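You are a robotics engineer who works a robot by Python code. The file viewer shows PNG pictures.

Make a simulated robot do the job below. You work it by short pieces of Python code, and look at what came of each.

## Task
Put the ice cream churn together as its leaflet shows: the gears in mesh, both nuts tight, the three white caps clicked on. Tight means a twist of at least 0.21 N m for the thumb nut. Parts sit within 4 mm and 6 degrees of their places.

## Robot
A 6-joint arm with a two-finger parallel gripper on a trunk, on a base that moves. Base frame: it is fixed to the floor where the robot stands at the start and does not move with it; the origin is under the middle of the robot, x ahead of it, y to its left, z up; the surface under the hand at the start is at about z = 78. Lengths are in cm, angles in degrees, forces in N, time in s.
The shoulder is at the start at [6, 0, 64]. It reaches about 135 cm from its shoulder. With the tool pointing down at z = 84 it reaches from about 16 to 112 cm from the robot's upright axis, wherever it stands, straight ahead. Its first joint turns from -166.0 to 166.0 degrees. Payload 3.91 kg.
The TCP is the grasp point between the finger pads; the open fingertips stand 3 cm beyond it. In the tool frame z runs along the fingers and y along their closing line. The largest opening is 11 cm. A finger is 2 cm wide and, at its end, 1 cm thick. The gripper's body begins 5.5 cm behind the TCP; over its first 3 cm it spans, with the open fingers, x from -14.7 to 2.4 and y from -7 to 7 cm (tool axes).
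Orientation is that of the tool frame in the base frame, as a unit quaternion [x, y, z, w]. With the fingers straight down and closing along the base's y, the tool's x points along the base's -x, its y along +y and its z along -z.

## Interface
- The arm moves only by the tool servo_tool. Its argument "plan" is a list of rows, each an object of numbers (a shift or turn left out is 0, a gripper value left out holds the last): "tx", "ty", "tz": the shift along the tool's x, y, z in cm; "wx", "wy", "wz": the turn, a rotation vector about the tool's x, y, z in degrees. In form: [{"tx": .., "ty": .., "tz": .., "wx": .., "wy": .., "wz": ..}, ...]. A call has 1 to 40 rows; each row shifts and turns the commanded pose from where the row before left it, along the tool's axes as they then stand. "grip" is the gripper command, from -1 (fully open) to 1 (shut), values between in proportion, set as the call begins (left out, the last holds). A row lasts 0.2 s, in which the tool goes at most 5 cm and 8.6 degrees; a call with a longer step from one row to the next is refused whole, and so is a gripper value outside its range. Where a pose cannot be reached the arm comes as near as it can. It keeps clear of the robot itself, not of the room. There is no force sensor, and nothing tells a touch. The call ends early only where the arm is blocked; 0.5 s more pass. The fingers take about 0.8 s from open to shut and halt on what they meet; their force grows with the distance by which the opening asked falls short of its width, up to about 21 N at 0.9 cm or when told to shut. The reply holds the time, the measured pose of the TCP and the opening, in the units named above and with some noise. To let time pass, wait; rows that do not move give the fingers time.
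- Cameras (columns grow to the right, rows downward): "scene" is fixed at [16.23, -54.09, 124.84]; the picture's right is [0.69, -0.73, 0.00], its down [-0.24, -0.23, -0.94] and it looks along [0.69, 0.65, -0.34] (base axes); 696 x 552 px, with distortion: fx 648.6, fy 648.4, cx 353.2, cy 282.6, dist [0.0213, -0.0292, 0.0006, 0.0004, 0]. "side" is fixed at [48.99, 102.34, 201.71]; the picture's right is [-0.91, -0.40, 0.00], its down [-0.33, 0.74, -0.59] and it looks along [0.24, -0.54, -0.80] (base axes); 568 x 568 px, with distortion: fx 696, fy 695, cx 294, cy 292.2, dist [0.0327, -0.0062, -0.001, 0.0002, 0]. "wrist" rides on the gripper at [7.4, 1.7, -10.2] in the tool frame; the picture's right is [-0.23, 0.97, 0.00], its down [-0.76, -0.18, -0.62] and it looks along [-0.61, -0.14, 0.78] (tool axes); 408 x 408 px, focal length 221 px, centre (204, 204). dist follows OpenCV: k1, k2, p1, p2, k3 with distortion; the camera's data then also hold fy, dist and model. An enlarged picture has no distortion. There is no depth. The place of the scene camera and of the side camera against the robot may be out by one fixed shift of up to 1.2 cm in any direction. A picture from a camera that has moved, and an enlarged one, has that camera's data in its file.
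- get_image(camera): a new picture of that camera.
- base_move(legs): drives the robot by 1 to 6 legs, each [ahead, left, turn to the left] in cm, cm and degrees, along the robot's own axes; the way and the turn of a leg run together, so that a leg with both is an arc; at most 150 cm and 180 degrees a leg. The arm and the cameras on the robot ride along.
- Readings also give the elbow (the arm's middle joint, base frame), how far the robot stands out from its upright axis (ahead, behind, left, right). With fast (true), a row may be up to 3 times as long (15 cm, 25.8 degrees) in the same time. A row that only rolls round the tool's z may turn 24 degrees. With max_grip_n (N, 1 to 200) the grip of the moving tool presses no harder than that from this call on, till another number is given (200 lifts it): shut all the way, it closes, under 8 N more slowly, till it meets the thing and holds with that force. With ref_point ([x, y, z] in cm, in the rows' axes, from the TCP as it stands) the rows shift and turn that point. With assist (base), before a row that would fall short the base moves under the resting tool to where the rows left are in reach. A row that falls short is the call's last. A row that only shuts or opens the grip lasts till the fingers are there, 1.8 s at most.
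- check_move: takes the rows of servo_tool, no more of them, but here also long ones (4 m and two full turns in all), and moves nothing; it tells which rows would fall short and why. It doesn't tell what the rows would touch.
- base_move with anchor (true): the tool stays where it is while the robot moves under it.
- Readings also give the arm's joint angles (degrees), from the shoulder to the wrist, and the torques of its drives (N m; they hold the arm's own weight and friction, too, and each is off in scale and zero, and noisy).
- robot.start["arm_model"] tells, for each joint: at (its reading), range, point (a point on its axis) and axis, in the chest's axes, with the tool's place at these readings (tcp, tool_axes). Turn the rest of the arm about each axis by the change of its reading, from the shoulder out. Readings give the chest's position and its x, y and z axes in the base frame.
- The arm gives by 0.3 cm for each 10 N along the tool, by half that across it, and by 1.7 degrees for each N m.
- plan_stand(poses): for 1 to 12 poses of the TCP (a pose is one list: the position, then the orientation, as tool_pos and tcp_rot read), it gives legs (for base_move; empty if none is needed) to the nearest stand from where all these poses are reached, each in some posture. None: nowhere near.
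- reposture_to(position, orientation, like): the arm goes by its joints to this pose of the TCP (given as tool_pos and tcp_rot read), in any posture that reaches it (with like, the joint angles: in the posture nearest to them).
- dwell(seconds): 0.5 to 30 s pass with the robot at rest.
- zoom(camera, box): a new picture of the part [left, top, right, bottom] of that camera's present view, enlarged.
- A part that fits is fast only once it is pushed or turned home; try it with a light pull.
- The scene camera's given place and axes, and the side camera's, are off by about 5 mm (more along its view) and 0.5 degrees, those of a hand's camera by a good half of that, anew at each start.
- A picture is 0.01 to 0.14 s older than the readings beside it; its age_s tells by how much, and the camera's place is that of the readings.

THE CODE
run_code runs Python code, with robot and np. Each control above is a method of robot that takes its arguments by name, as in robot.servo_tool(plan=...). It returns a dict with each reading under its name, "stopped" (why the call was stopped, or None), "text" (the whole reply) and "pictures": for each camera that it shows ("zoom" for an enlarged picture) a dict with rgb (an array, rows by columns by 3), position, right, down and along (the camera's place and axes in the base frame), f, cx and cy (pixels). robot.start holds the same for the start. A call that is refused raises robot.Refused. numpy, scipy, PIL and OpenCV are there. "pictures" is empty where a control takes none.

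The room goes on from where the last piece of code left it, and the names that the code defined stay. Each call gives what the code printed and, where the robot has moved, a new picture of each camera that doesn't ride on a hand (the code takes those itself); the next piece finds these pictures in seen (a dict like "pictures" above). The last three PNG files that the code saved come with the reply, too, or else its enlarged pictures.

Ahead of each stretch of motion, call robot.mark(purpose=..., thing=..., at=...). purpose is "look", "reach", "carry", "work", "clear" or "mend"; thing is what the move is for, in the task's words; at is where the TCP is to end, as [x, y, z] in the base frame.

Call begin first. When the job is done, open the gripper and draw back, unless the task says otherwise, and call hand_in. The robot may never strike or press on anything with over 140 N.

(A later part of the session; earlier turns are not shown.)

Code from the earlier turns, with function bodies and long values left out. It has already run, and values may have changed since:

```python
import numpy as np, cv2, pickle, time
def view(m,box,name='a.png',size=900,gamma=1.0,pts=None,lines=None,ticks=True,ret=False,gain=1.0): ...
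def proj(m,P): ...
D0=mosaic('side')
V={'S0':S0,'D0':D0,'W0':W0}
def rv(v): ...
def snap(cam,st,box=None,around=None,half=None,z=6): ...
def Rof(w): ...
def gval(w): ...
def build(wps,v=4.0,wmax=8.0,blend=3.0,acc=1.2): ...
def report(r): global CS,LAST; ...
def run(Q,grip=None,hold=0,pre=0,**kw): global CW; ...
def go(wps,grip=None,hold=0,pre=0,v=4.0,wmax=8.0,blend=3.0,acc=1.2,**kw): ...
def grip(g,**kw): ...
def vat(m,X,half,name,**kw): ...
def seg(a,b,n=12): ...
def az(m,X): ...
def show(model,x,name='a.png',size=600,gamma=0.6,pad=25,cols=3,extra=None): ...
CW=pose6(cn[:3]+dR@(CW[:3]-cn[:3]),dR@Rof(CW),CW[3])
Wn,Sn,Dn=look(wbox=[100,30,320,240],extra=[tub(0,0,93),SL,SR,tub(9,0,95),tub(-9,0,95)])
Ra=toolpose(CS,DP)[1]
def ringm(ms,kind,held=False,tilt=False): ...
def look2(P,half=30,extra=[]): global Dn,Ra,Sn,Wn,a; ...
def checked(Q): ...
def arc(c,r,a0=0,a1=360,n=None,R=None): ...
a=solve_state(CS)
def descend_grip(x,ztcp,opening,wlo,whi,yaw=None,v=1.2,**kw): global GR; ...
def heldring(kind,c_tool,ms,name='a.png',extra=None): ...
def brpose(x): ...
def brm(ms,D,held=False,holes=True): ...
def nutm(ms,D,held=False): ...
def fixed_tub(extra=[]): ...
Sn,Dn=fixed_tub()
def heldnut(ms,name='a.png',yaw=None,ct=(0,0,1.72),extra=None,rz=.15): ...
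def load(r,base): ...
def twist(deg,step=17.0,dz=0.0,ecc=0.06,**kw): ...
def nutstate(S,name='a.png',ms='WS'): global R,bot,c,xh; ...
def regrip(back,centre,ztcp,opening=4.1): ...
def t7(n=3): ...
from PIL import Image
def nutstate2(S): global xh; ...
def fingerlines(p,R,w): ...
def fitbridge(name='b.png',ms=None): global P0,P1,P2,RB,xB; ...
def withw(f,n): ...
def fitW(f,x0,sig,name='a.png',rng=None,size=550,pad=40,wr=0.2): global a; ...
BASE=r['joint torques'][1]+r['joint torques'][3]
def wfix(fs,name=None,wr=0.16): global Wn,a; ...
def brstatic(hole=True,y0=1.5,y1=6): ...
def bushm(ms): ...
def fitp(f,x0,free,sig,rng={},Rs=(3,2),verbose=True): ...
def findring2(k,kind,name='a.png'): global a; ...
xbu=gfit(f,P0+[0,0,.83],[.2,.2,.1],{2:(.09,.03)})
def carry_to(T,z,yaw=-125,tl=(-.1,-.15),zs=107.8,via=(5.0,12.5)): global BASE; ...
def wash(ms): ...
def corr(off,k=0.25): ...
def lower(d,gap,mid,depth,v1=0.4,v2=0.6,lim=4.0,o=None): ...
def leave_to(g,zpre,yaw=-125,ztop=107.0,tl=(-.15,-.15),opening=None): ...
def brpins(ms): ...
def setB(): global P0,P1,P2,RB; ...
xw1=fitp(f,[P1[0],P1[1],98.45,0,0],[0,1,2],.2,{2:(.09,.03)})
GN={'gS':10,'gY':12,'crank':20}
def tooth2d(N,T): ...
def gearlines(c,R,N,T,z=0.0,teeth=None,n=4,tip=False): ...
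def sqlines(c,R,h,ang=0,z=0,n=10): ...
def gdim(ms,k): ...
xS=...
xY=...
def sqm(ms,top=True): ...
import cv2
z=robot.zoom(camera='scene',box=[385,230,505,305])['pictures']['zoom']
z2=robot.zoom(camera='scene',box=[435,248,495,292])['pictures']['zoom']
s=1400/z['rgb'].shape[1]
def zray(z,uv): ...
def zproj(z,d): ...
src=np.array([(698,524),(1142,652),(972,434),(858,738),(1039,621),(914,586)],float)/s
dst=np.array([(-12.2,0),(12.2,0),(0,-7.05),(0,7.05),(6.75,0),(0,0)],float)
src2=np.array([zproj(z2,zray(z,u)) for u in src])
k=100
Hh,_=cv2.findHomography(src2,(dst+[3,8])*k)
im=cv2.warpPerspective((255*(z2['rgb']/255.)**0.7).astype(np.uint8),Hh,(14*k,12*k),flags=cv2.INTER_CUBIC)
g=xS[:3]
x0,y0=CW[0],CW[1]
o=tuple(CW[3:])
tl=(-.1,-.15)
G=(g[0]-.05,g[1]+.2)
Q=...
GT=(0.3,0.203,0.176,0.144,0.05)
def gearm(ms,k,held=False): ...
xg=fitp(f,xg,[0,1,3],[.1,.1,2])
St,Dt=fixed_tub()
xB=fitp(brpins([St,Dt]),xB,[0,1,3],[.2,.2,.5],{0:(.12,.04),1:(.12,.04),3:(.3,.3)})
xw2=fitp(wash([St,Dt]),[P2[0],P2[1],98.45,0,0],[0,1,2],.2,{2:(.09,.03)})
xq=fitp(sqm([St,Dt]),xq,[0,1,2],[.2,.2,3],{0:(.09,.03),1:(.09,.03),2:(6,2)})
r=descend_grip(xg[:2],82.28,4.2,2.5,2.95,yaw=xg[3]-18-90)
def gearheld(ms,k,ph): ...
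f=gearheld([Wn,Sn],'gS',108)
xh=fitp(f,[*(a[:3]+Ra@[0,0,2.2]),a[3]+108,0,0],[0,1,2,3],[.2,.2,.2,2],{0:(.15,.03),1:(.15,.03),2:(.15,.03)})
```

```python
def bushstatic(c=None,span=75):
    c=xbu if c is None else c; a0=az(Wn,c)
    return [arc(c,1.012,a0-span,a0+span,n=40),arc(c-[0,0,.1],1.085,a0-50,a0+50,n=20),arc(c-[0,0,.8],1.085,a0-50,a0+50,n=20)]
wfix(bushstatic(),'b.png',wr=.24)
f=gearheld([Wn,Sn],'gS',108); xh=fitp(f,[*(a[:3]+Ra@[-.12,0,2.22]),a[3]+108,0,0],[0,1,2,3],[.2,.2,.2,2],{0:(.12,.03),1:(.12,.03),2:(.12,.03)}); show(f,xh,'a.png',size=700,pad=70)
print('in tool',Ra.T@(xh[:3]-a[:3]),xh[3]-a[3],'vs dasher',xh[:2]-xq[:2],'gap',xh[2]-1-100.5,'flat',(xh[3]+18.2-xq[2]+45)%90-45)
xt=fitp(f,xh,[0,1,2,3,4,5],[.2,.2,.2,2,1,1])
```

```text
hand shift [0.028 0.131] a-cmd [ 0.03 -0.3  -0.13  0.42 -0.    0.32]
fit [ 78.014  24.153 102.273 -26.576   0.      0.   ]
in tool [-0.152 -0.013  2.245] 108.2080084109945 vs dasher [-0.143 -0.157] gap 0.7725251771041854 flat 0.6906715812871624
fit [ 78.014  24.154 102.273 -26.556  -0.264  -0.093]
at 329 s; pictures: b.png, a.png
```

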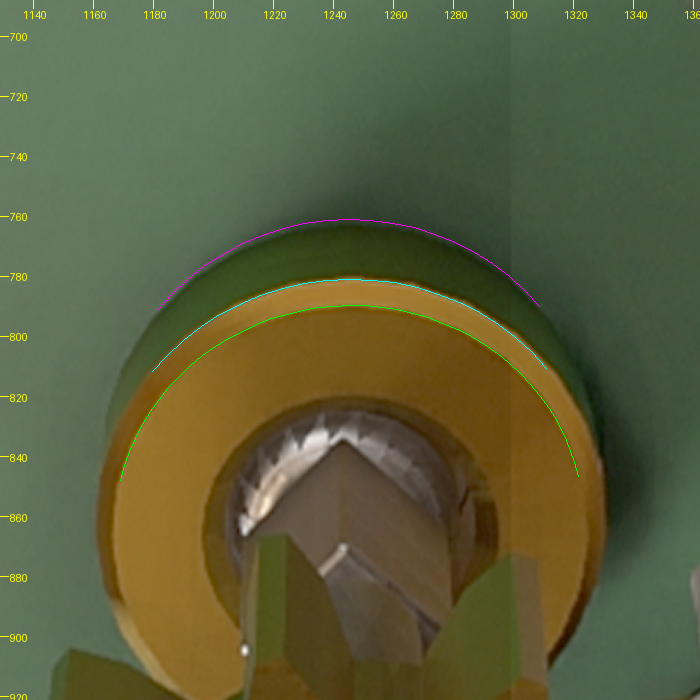

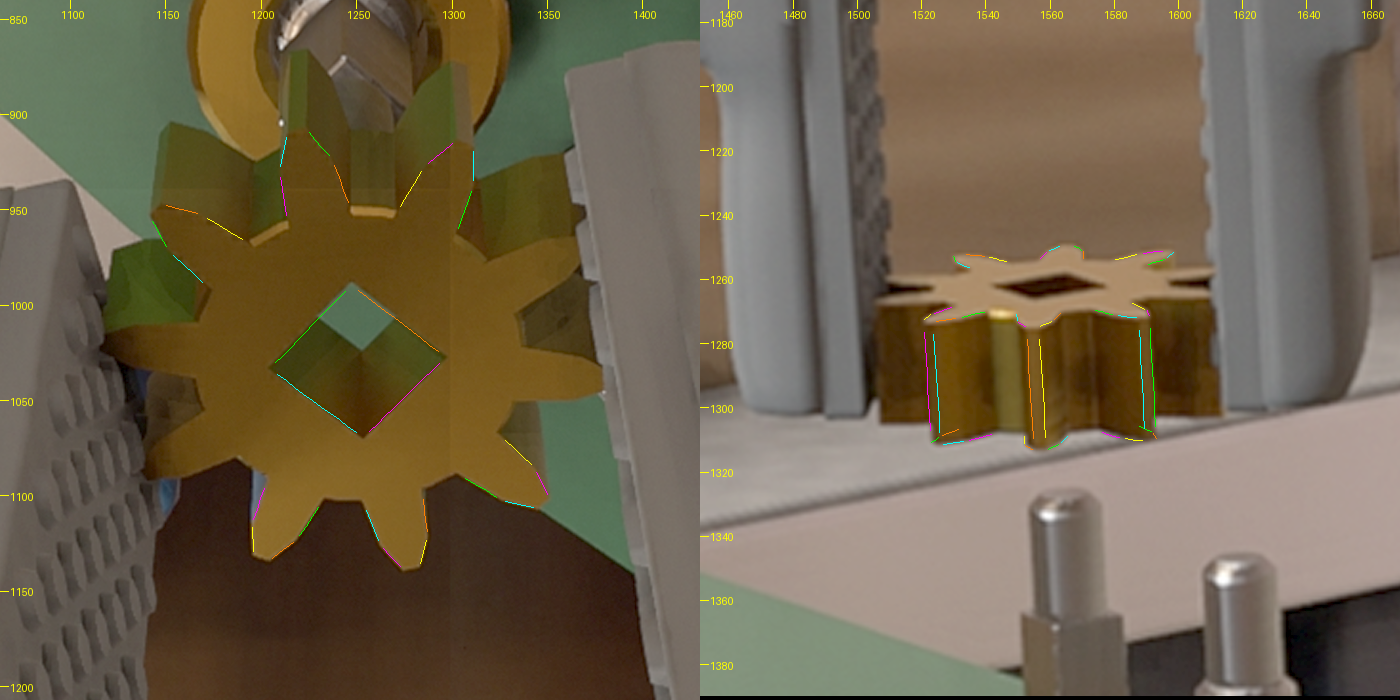

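```python
GTl=Ra.T@(xh[:3]-a[:3])
r=lower((0.146,0.137),0.77,1.5,1.5,v1=0.3,o=(CW[3]-1.0,CW[4]+.1,CW[5]+.05))
look2([P0,P0+[0,0,4],P1,P1-[0,0,3]],half=110)
wfix(bushstatic(span=60),'b.png',wr=.2)
f=gearheld([Wn,Sn],'gS',108); xh=fitp(f,[*(a[:3]+Ra@GTl),a[3]+108,0,0],[0,1,2,3],[.2,.2,.2,2],{0:(.12,.03),1:(.12,.03),2:(.12,.03)}); show(f,xh,'a.png',size=700,pad=70)
print('in tool',Ra.T@(xh[:3]-a[:3]),xh[3]-a[3],'vs dasher',xh[:2]-xq[:2],'bottom',xh[2]-1,'flat',(xh[3]+18.2-xq[2]+45)%90-45)
```

```text
st 159 t 330.5 cmd [  78.25   24.7   103.15 -136.2 ] read-cmd [-0.03 -0.35 -0.34  0.25  0.11  0.14] w 2.7 stopped None
   q [-2.8, -9.3, 0.0, 103.9, 0.1, 85.2, 139.0] tau [-0.01, -16.37, -0.19, -21.39, -0.21, 0.19, 0.07]
push -0.8
wrist-cmd [ 0.03 -0.55 -0.42  0.29  0.18 -0.02]
S159 {}
D159 {}
actual [  78.24   24.29  102.79 -135.93    0.13   -0.02] actual-cmd [-0.01 -0.41 -0.36  0.27  0.13  0.08]
hand shift [0.017 0.073] a-cmd [ 0.   -0.33 -0.36  0.27  0.13  0.08]
fit [ 78.174  24.296 100.607 -27.763   0.      0.   ]
in tool [-0.111 -0.006  2.18 ] 108.17048613831805 vs dasher [ 0.018 -0.014] bottom 99.60681392064471 flat -0.49595553366177114
at 330 s; pictures: scene, side, b.png, a.png
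```

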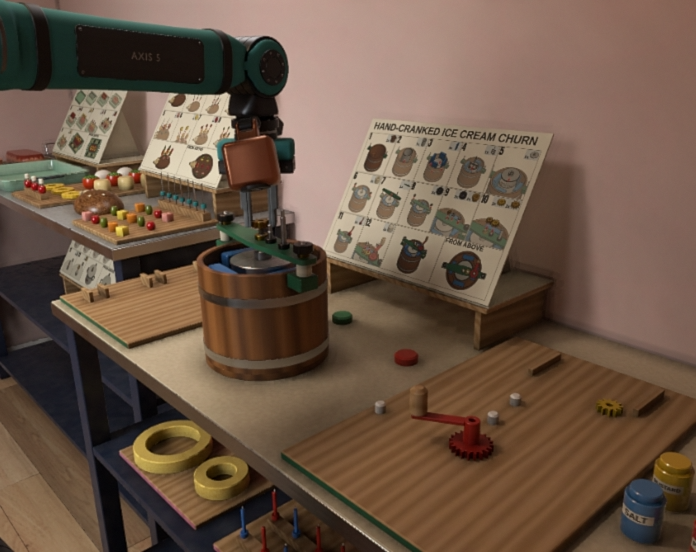

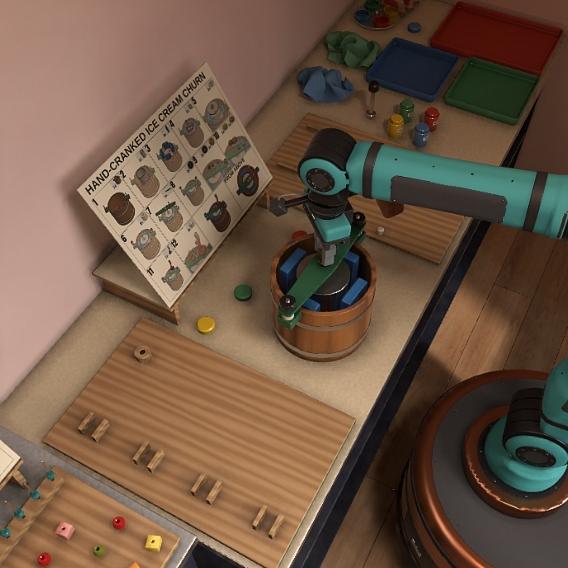

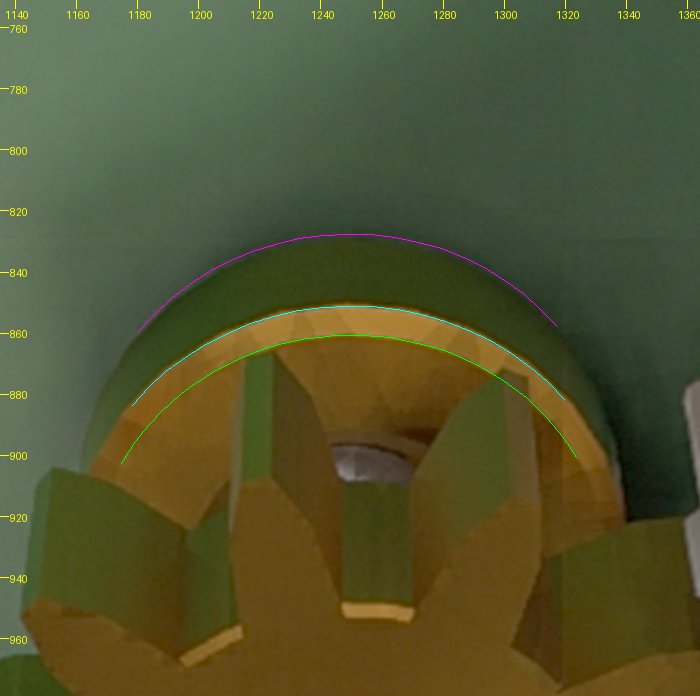

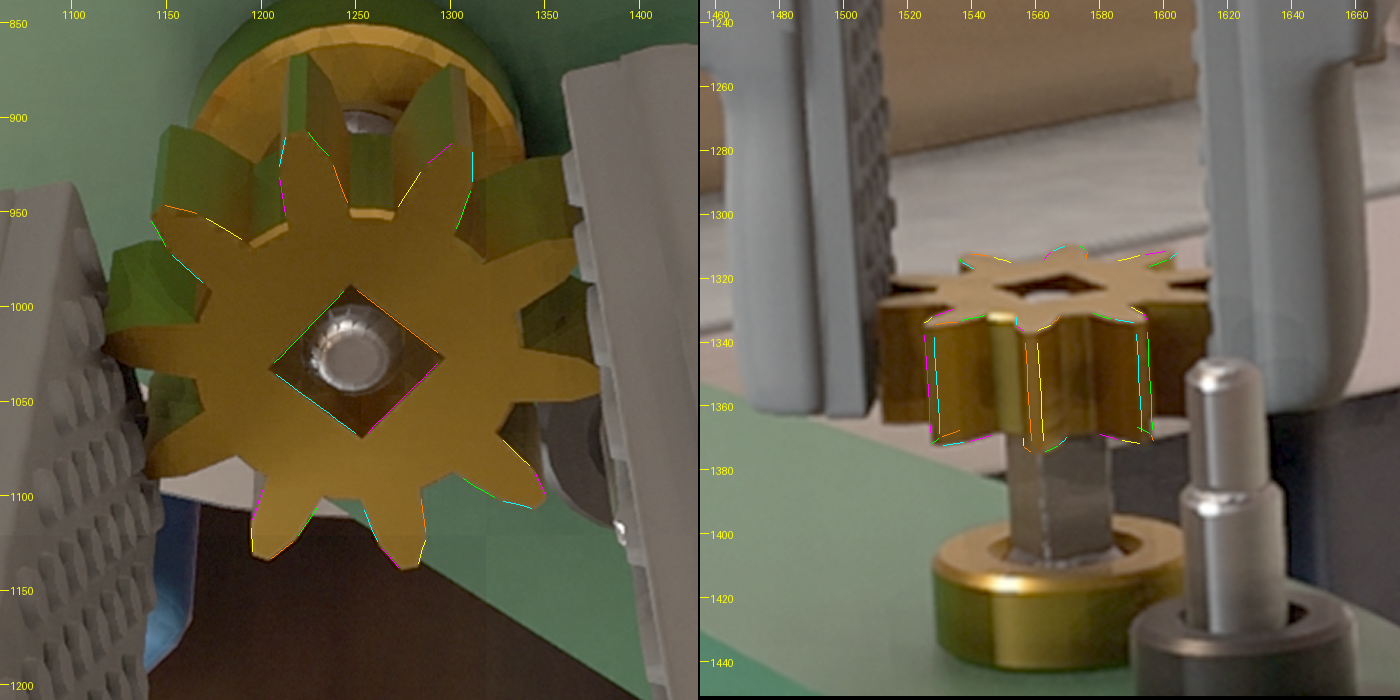

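```python
r=lower((-0.01,0.0),0.1,0.6,1.22,v1=0.25,v2=0.3)
look2([P0,P0+[0,0,4],P1,P1-[0,0,3]],half=110)
f=gearheld([Wn,Sn],'gS',108); xh=fitp(f,[*(a[:3]+Ra@GTl),a[3]+108,0,0],[0,1,2,3],[.2,.2,.2,2],{0:(.15,.03),1:(.15,.03),2:(.12,.03)}); show(f,xh,'a.png',size=700,pad=70)
print('in tool',Ra.T@(xh[:3]-a[:3]),xh[3]-a[3],'vs dasher',xh[:2]-xq[:2],'bottom',xh[2]-1,'flat',(xh[3]+18.2-xq[2]+45)%90-45)
```

```text
st 160 t 331.4 cmd [  78.24   24.7   102.55 -136.2 ] read-cmd [ 0.11 -0.4  -0.36  0.25  0.15  0.04] w 2.7 stopped None
   q [-2.9, -9.3, 0.0, 104.5, 0.1, 84.5, 139.1] tau [-0.49, -16.97, 0.54, -20.9, -0.22, 0.16, 0.07]
push -0.9
st 161 t 332.4 cmd [  78.24   24.7   101.93 -136.2 ] read-cmd [ 0.09 -0.24 -0.27  0.25  0.11  0.14] w 2.7 stopped None
   q [-2.9, -9.3, 0.0, 105.0, 0.1, 84.0, 139.2] tau [-0.76, -14.95, 0.6, -19.8, -0.04, 0.19, 0.09]
push 2.1
wrist-cmd [ 0.11 -0.45 -0.27  0.26  0.18 -0.07]
S161 {}
D161 {}
actual [  78.34   24.4   101.66 -135.95    0.13   -0.04] actual-cmd [ 0.09 -0.3  -0.27  0.25  0.13  0.06]
fit [ 78.233  24.321  99.437 -27.838   0.      0.   ]
in tool [-0.134 -0.013  2.222] 108.10791605093455 vs dasher [0.077 0.011] bottom 98.43705064782122 flat -0.57080390124068
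at 332 s; pictures: scene, side, a.png
```

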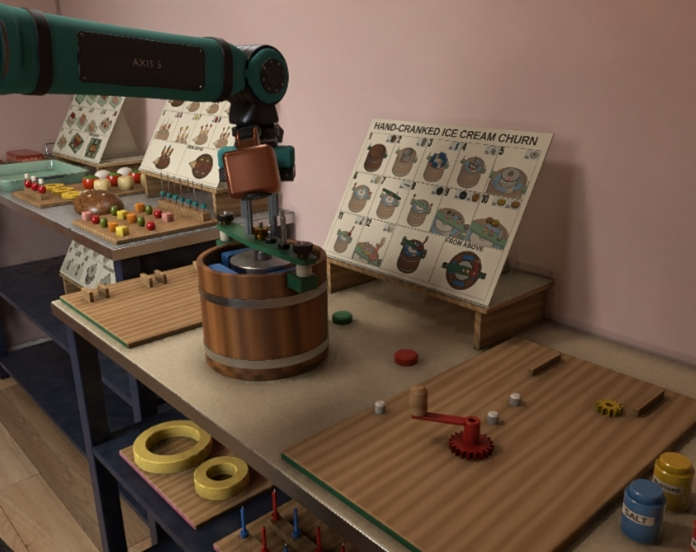

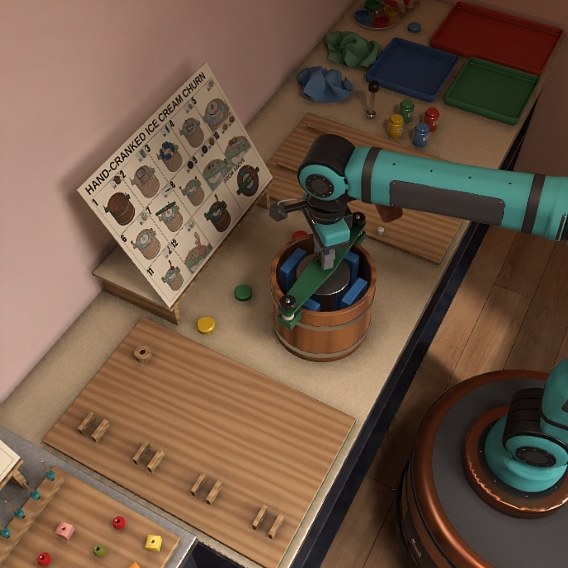

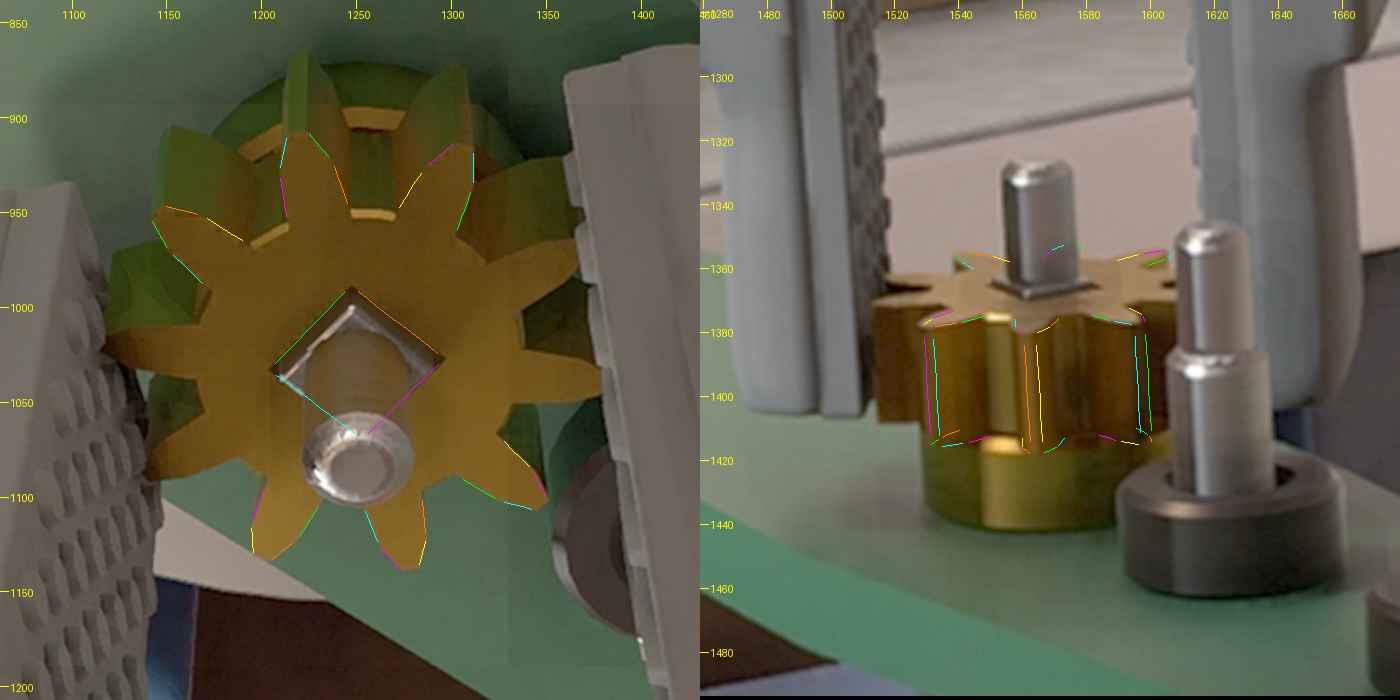

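```python
Sx=snap('scene',CS,box=[560,330,696,552])
L=[]
for yaw,col in ((-83.1,0),(-143.1,1)):
    R=Rof([0,0,0,yaw,0,0]); p=np.array([xY[0],xY[1],82.28])
    for s in (1,-1): L.append(proj(Sx,np.array([p+R@[x,s*y,3.0] for x,y in ((1,2.3),(1,3.3),(-1,3.3),(-1,2.3),(1,2.3))])))
c=proj(Sx,xY[:3]); view(Sx,[c[0]-200,c[1]-250,c[0]+420,c[1]+250],'a.png',size=1100,gamma=0.6,lines=L)
Dx=V.get('D0',D0)
L=[]
for yaw in (-83.1,-143.1):
    R=Rof([0,0,0,yaw,0,0]); p=np.array([xY[0],xY[1],82.28])
    L.append(proj(Dx,np.array([p+R@[x,y,-5.0] for x,y in ((-8,3),(-15,3),(-15,-3),(-8,-3),(-8,3))])))
    for s in (1,-1): L.append(proj(Dx,np.array([p+R@[x,s*y,3.0] for x,y in ((1,2.3),(1,3.3),(-1,3.3),(-1,2.3),(1,2.3))])))
c=proj(Dx,xY[:3]); view(Dx,[c[0]-300,c[1]-450,c[0]+500,c[1]+200],'b.png',size=1100,gamma=0.6,lines=L)
```

```text
a.png origin 3452 2174 scale 1.7742
b.png origin 1699 412 scale 1.3750
at 332 s; pictures: a.png, b.png
```

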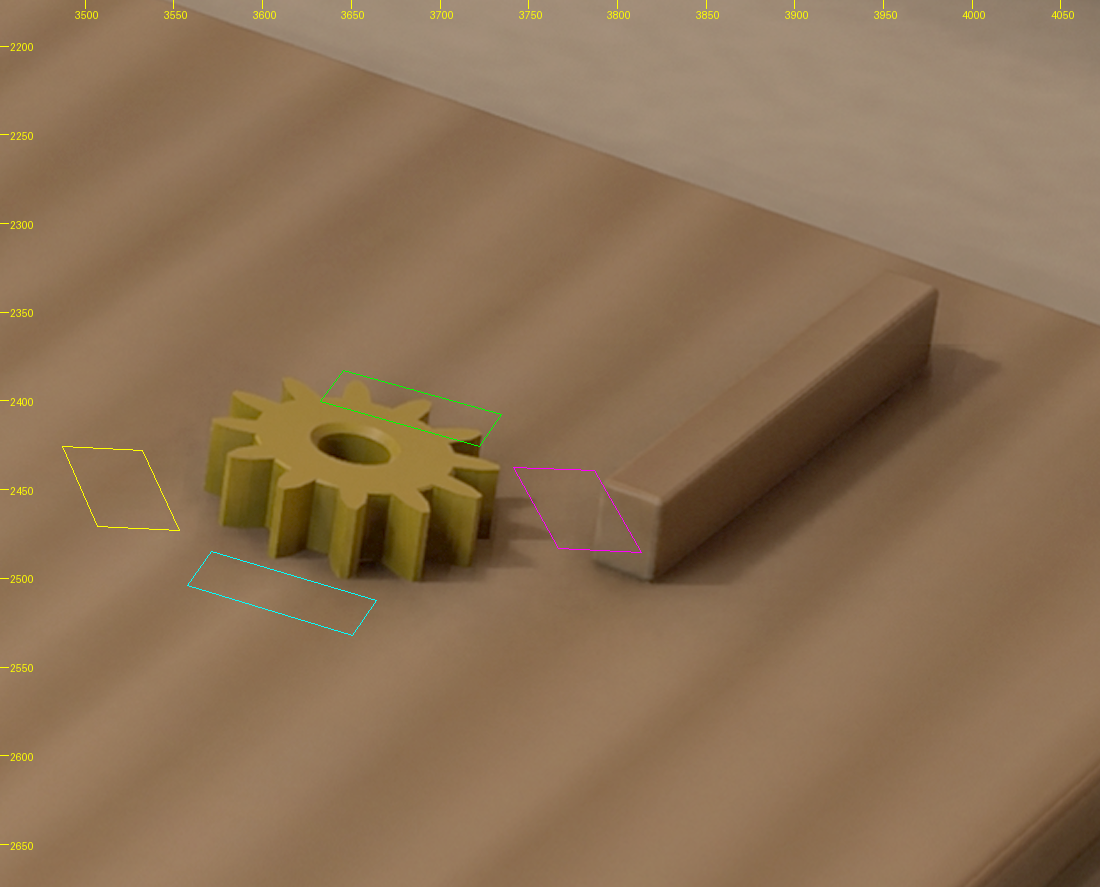

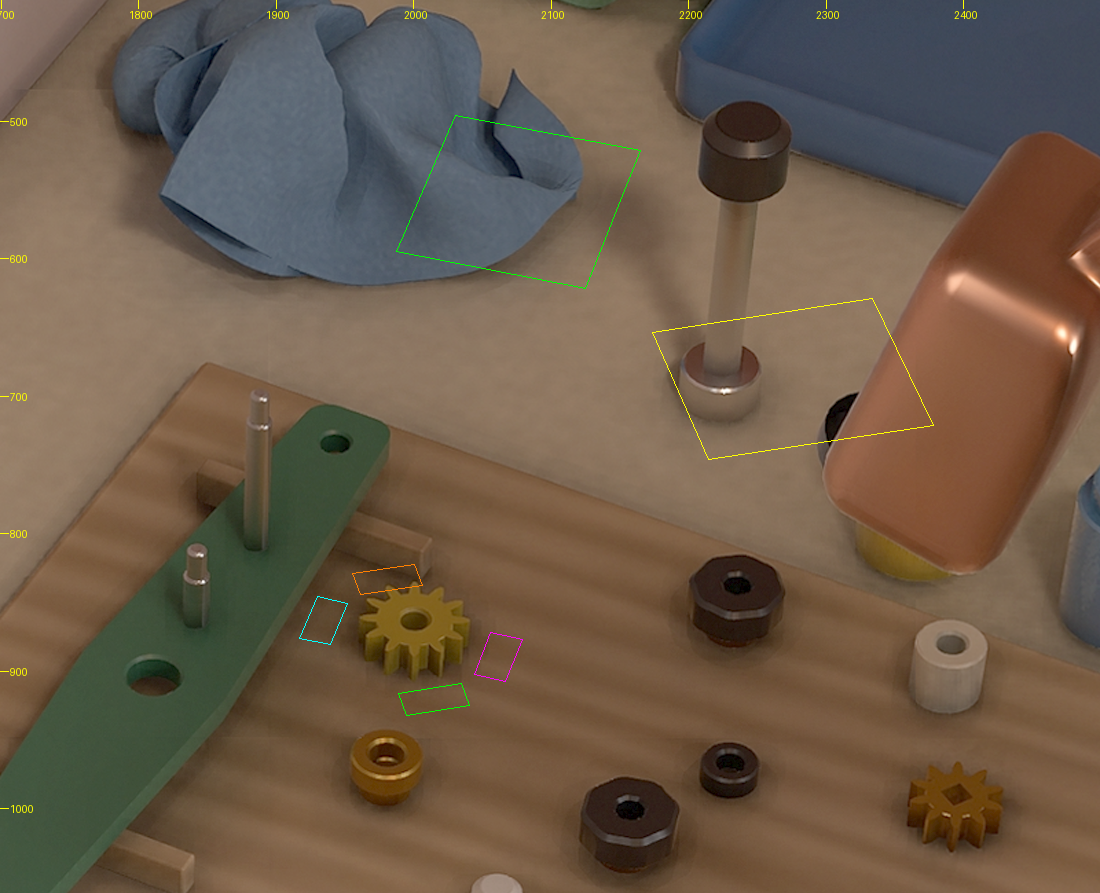

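```python
robot.mark(purpose='clear',thing='orange gear with the square hole',at=[78.2,24.3,107.0])
grip(gval(4.5))
g=xY[:3]
robot.mark(purpose='reach',thing='yellow gear',at=[float(g[0]),float(g[1]),82.27])
x0,y0=CW[0],CW[1]; o=tuple(CW[3:]); tl=(-.15,-.15); G=(g[0]-.1,g[1]+.3)
Q=build([((x0,y0,106.5,*o),2.2),((x0+5,y0-4.5,108.0,-130,*tl),4.0),((88.5,2,104,-108,*tl),4.5),((*G,92.0,-83.3,*tl),4.5),((*G,84.45,-83.3,*tl),2.2)],v=4.5,wmax=8.2,blend=2.0)
print(len(Q)); r=run(checked(Q))
look2([g,g-[0,0,1.7]],half=100)
xg=np.array([*xY[:4],0,0]); wfix([L for m,L in gearm([Wn],'gY')(xg)],wr=.24)
f=gearm([Wn],'gY'); xg=fitp(f,xg,[0,1,3],[.1,.1,2]); show(gearm([Wn,Sn],'gY'),xg,'a.png',size=700)
St,Dt=fixed_tub(); xB=fitp(brpins([St,Dt]),xB,[0,1,3],[.2,.2,.5],{0:(.12,.04),1:(.12,.04),3:(.3,.3)}); setB()
def gearfull(ms,k,hole=False):
    N=GN[k]
    def f(x):
        c,R=brpose(x); out=[]
        for m in ms:
            out+=[(m,L) for L in gearlines(c,R,N,GT)]
            if hole: out.append((m,arc(c,.53,n=40,R=R)))
        return out
    return f
f=gearfull([St,Dt],'gS'); xgS=fitp(f,[78.17,24.3,99.44,80.2,0,0],[0,1,2,3],[.2,.2,.1,3],{0:(.09,.03),1:(.09,.03),3:(6,2)}); show(f,xgS,'b.png',size=700,pad=40)
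```

```text
st 162 t 332.9 cmd [  78.24   24.7   101.93 -136.2 ] read-cmd [ 0.04 -0.35 -0.4   0.25  0.06  0.25] w 4.47 stopped None
   q [-2.9, -9.2, 0.0, 105.1, 0.1, 84.0, 139.1] tau [-0.46, -16.35, 0.24, -21.16, -0.12, 0.11, 0.02]
21
st 163 t 338.3 cmd [ 95.74 -25.56  84.45 -83.3 ] read-cmd [ 0.2  -0.18 -0.38  0.11  0.24  0.07] w 4.47 stopped None
   q [35.3, 24.1, 0.0, 82.5, 0.2, 73.1, 48.2] tau [0.16, -49.29, 0.55, -20.36, -0.12, 0.12, 0.04]
wrist-cmd [ 0.47 -0.13 -0.53  0.06  0.37  0.04]
S163 {'fRp': [0.8, 3.5], 'fRm': [0.1, 3.5]}
D163 {'led': [-0.6, 1.5], 'sC': [-0.6, 1.6], 'sD': [-0.6, 1.7]}
actual [ 95.97 -25.74  83.98 -83.2    0.13  -0.1 ] actual-cmd [ 0.23 -0.19 -0.47  0.1   0.28  0.05]
hand shift [0.099 0.04 ] a-cmd [ 0.33 -0.15 -0.47  0.1   0.28  0.05]
fit [ 95.84  -25.856  80.07   21.822   0.      0.   ]
fit [78.169 24.283 97.64  -9.877  0.     0.   ]
[78.169 24.283 97.64 ] [ 77.697  21.574 100.527] [ 77.011  17.633 103.514]
fit [78.224 24.388 99.436 80.431  0.     0.   ]
at 338 s; pictures: scene, side, a.png, b.png
```

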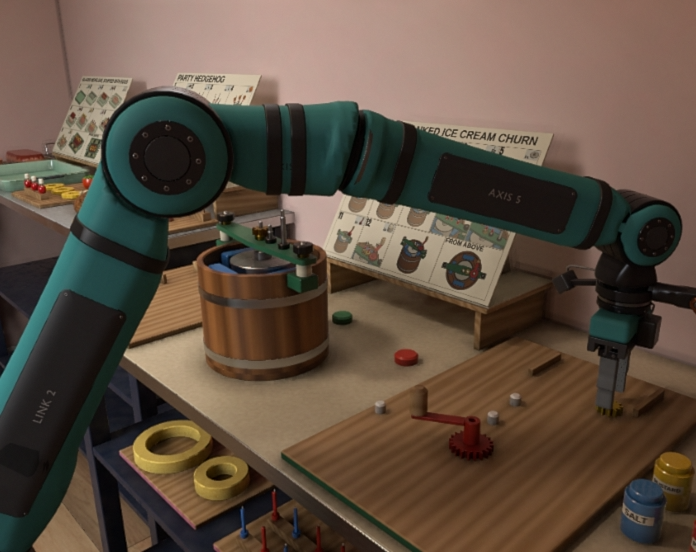

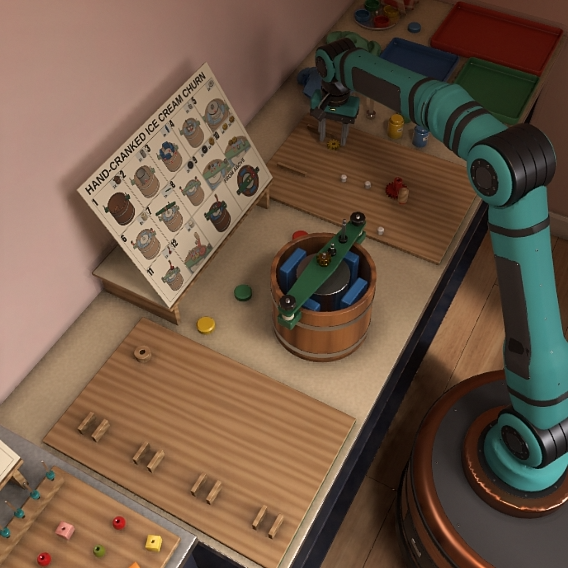

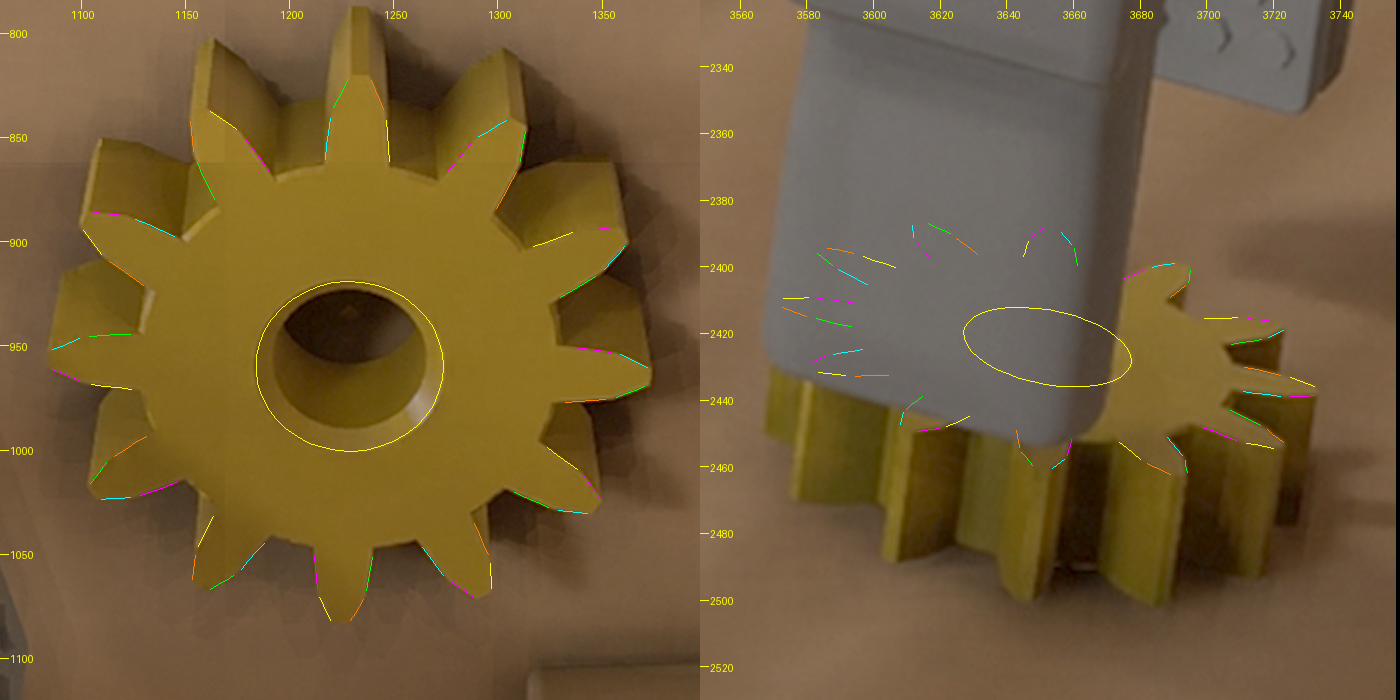

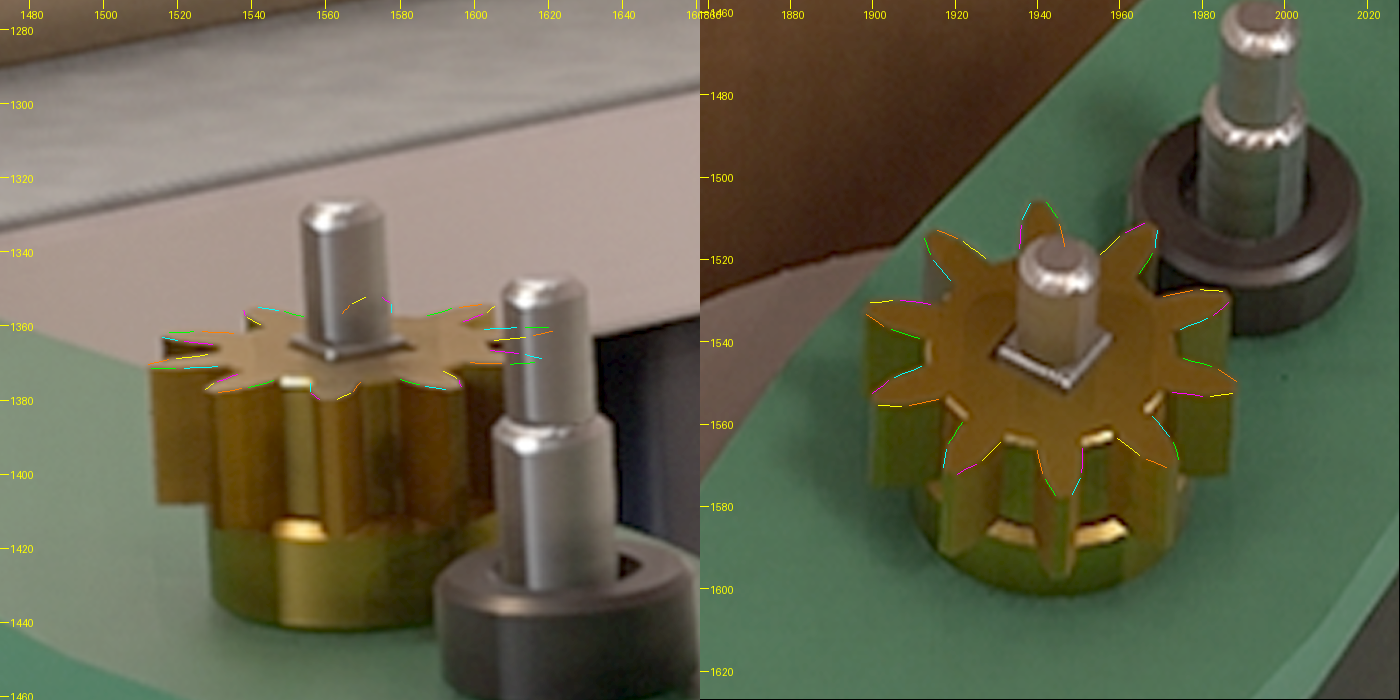

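```python
r=descend_grip(xg[:2],82.28,4.5,3.05,3.45,yaw=xg[3]-15-90)
robot.mark(purpose='carry',thing='yellow gear',at=[float(P1[0]),float(P1[1]),101.65])
x0,y0=CW[0],CW[1]; T=(P1[0]-.03,P1[1]+.3); tl=(-.1,-.15); yw=-101.0
Q=build([((x0,y0,89.0,*CW[3:]),2.5),((x0-4.5,y0+17,102.0,-90,*tl),4.5),((T[0]+5.5,14,108.2,-98,*tl),4.5),((*T,108.0,yw,*tl),4.0),((*T,104.6,yw,*tl),1.5)],v=4.5,wmax=8.2,blend=2.5)
print(len(Q)); r=run(checked(Q)); BASE=r['joint torques'][1]+r['joint torques'][3]
look2([P0,P0+[0,0,5],P1,P1-[0,0,3]],half=130)
wfix([L for m,L in gearfull([Wn],'gS')(xgS)],'b.png',wr=.24)
f=gearheld([Wn,Sn],'gY',105); xh=fitp(f,[*(a[:3]+Ra@[0,0,2.2]),a[3]+105,0,0],[0,1,2,3],[.2,.2,.2,2],{0:(.18,.03),1:(.18,.03),2:(.15,.03)}); show(f,xh,'a.png',size=700,pad=70)
print('in tool',Ra.T@(xh[:3]-a[:3]),xh[3]-a[3],'vs pin',xh[:2]-P1[:2],'gap',xh[2]-1-P1[2],'gap dir',(xh[3]+15-79.2+15)%30-15)
```

```text
st 164 t 339.3 cmd [ 95.51 -25.71  82.75 -83.28] read-cmd [-0.   -0.23 -0.18  0.08  0.37 -0.03] w 4.47 stopped None
   q [35.6, 24.2, 0.0, 83.9, 0.2, 71.5, 47.9] tau [0.01, -49.33, 0.25, -20.86, -0.18, -0.06, 0.05]
st 165 t 340.4 cmd [ 95.51 -25.71  82.75 -83.28] read-cmd [ 0.05 -0.21 -0.21  0.08  0.12  0.04] w 3.22 stopped None
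   q [35.4, 24.2, 0.0, 83.9, -0.1, 71.4, 48.1] tau [-0.08, -49.49, 0.23, -20.76, -0.25, -0.04, 0.0]
20
st 166 t 344.8 cmd [  77.67   21.87  104.6  -101.  ] read-cmd [ 0.07 -0.01 -0.12  0.04  0.19  0.22] w 3.22 stopped None
   q [0.0, -9.8, 0.0, 102.6, 0.0, 87.1, 101.2] tau [-0.58, -16.7, 0.28, -21.39, -0.02, 0.21, -0.03]
wrist-cmd [ 0.3  -0.06 -0.25  0.13  0.25  0.14]
S166 {'fRp': [0.9, 3.9], 'fRm': [1.0, 3.5]}
D166 {'led': [-0.6, 1.3], 'sB': [-0.2, 1.2], 'sC': [0.0, 0.8], 'sD': [0.1, 0.8]}
actual [  77.75   21.84  104.4  -100.92    0.12    0.04] actual-cmd [ 0.09 -0.03 -0.2   0.08  0.22  0.19]
hand shift [0. 0.] a-cmd [ 0.09 -0.03 -0.2   0.08  0.22  0.19]
fit [ 77.757  21.875 102.086   3.265   0.      0.   ]
in tool [ 0.031 -0.001  2.313] 104.18322533667433 vs pin [0.06  0.302] gap 0.5593745303595057 gap dir -0.9352172508817915
at 345 s; pictures: scene, side, b.png, a.png
```

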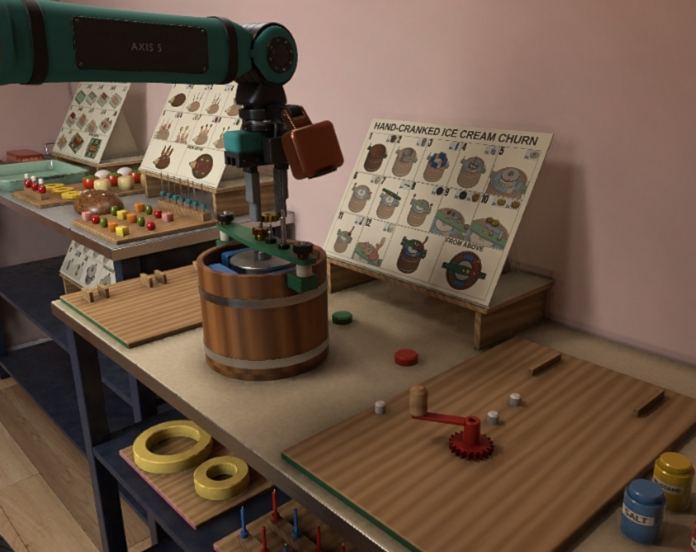

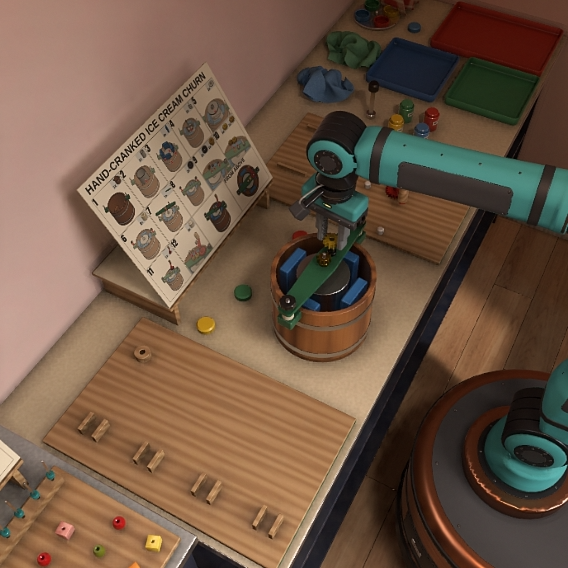

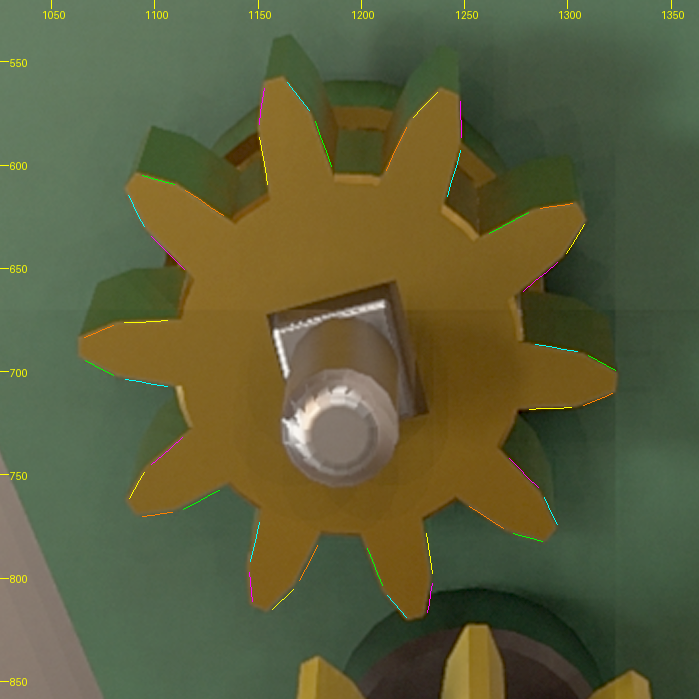

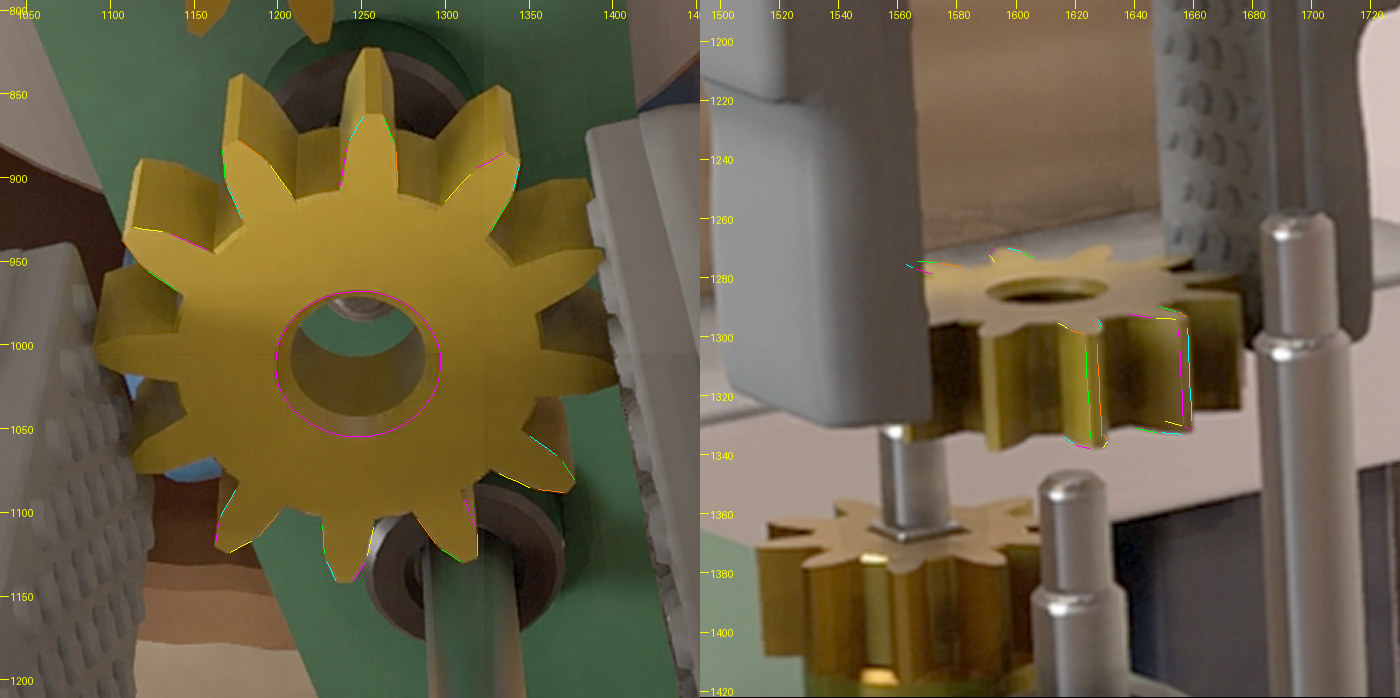

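```python
GTl=Ra.T@(xh[:3]-a[:3])
r=lower((-0.05,-0.27),0.56,1.35,1.35,v1=0.3,o=(CW[3]+0.9,CW[4]-.05,CW[5]))
look2([P0,P0+[0,0,4],P1,P1-[0,0,3]],half=130)
fs=gearlines(*brpose(xgS),10,GT,teeth=[0,1,2,3,7,8,9]); wfix(fs,'b.png',wr=.2)
f=gearheld([Wn,Sn],'gY',105); xh=fitp(f,[*(a[:3]+Ra@GTl),a[3]+104.2,0,0],[0,1,2,3],[.2,.2,.2,2],{0:(.12,.03),1:(.12,.03),2:(.12,.03)}); show(f,xh,'a.png',size=700,pad=70)
print('in tool',Ra.T@(xh[:3]-a[:3]),xh[3]-a[3],'vs pin',xh[:2]-P1[:2],'bottom',xh[2]-1,'gap dir',(xh[3]+15-79.2+15)%30-15)
```

```text
st 167 t 346.8 cmd [  77.62   21.6   103.25 -100.1 ] read-cmd [-0.01 -0.15 -0.22  0.28 -0.03  0.  ] w 3.22 stopped None
   q [0.5, -10.0, 0.0, 104.2, -0.1, 85.6, 99.6] tau [1.04, -15.68, 0.75, -21.31, -0.45, 0.01, 0.0]
push 1.1
wrist-cmd [ 0.18 -0.3  -0.34  0.27  0.1   0.06]
S167 {'fRm': [2.2, 1.8]}
D167 {'led': [-0.6, -0.1], 'sB': [-0.3, -0.4], 'sC': [-0.0, -0.6], 'sD': [0.0, -0.7]}
actual [ 77.63  21.41 102.99 -99.8   -0.13  -0.12] actual-cmd [ 0.02 -0.2  -0.26  0.3   0.02  0.03]
hand shift [0. 0.] a-cmd [ 0.02 -0.2  -0.26  0.3   0.02  0.03]
fit [ 77.64   21.426 100.662   4.334   0.      0.   ]
in tool [ 0.025 -0.002  2.326] 104.13823019281861 vs pin [-0.057 -0.148] bottom 99.6616115449397 gap dir 0.13442123857992527
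at 347 s; pictures: scene, side, b.png, a.png
```

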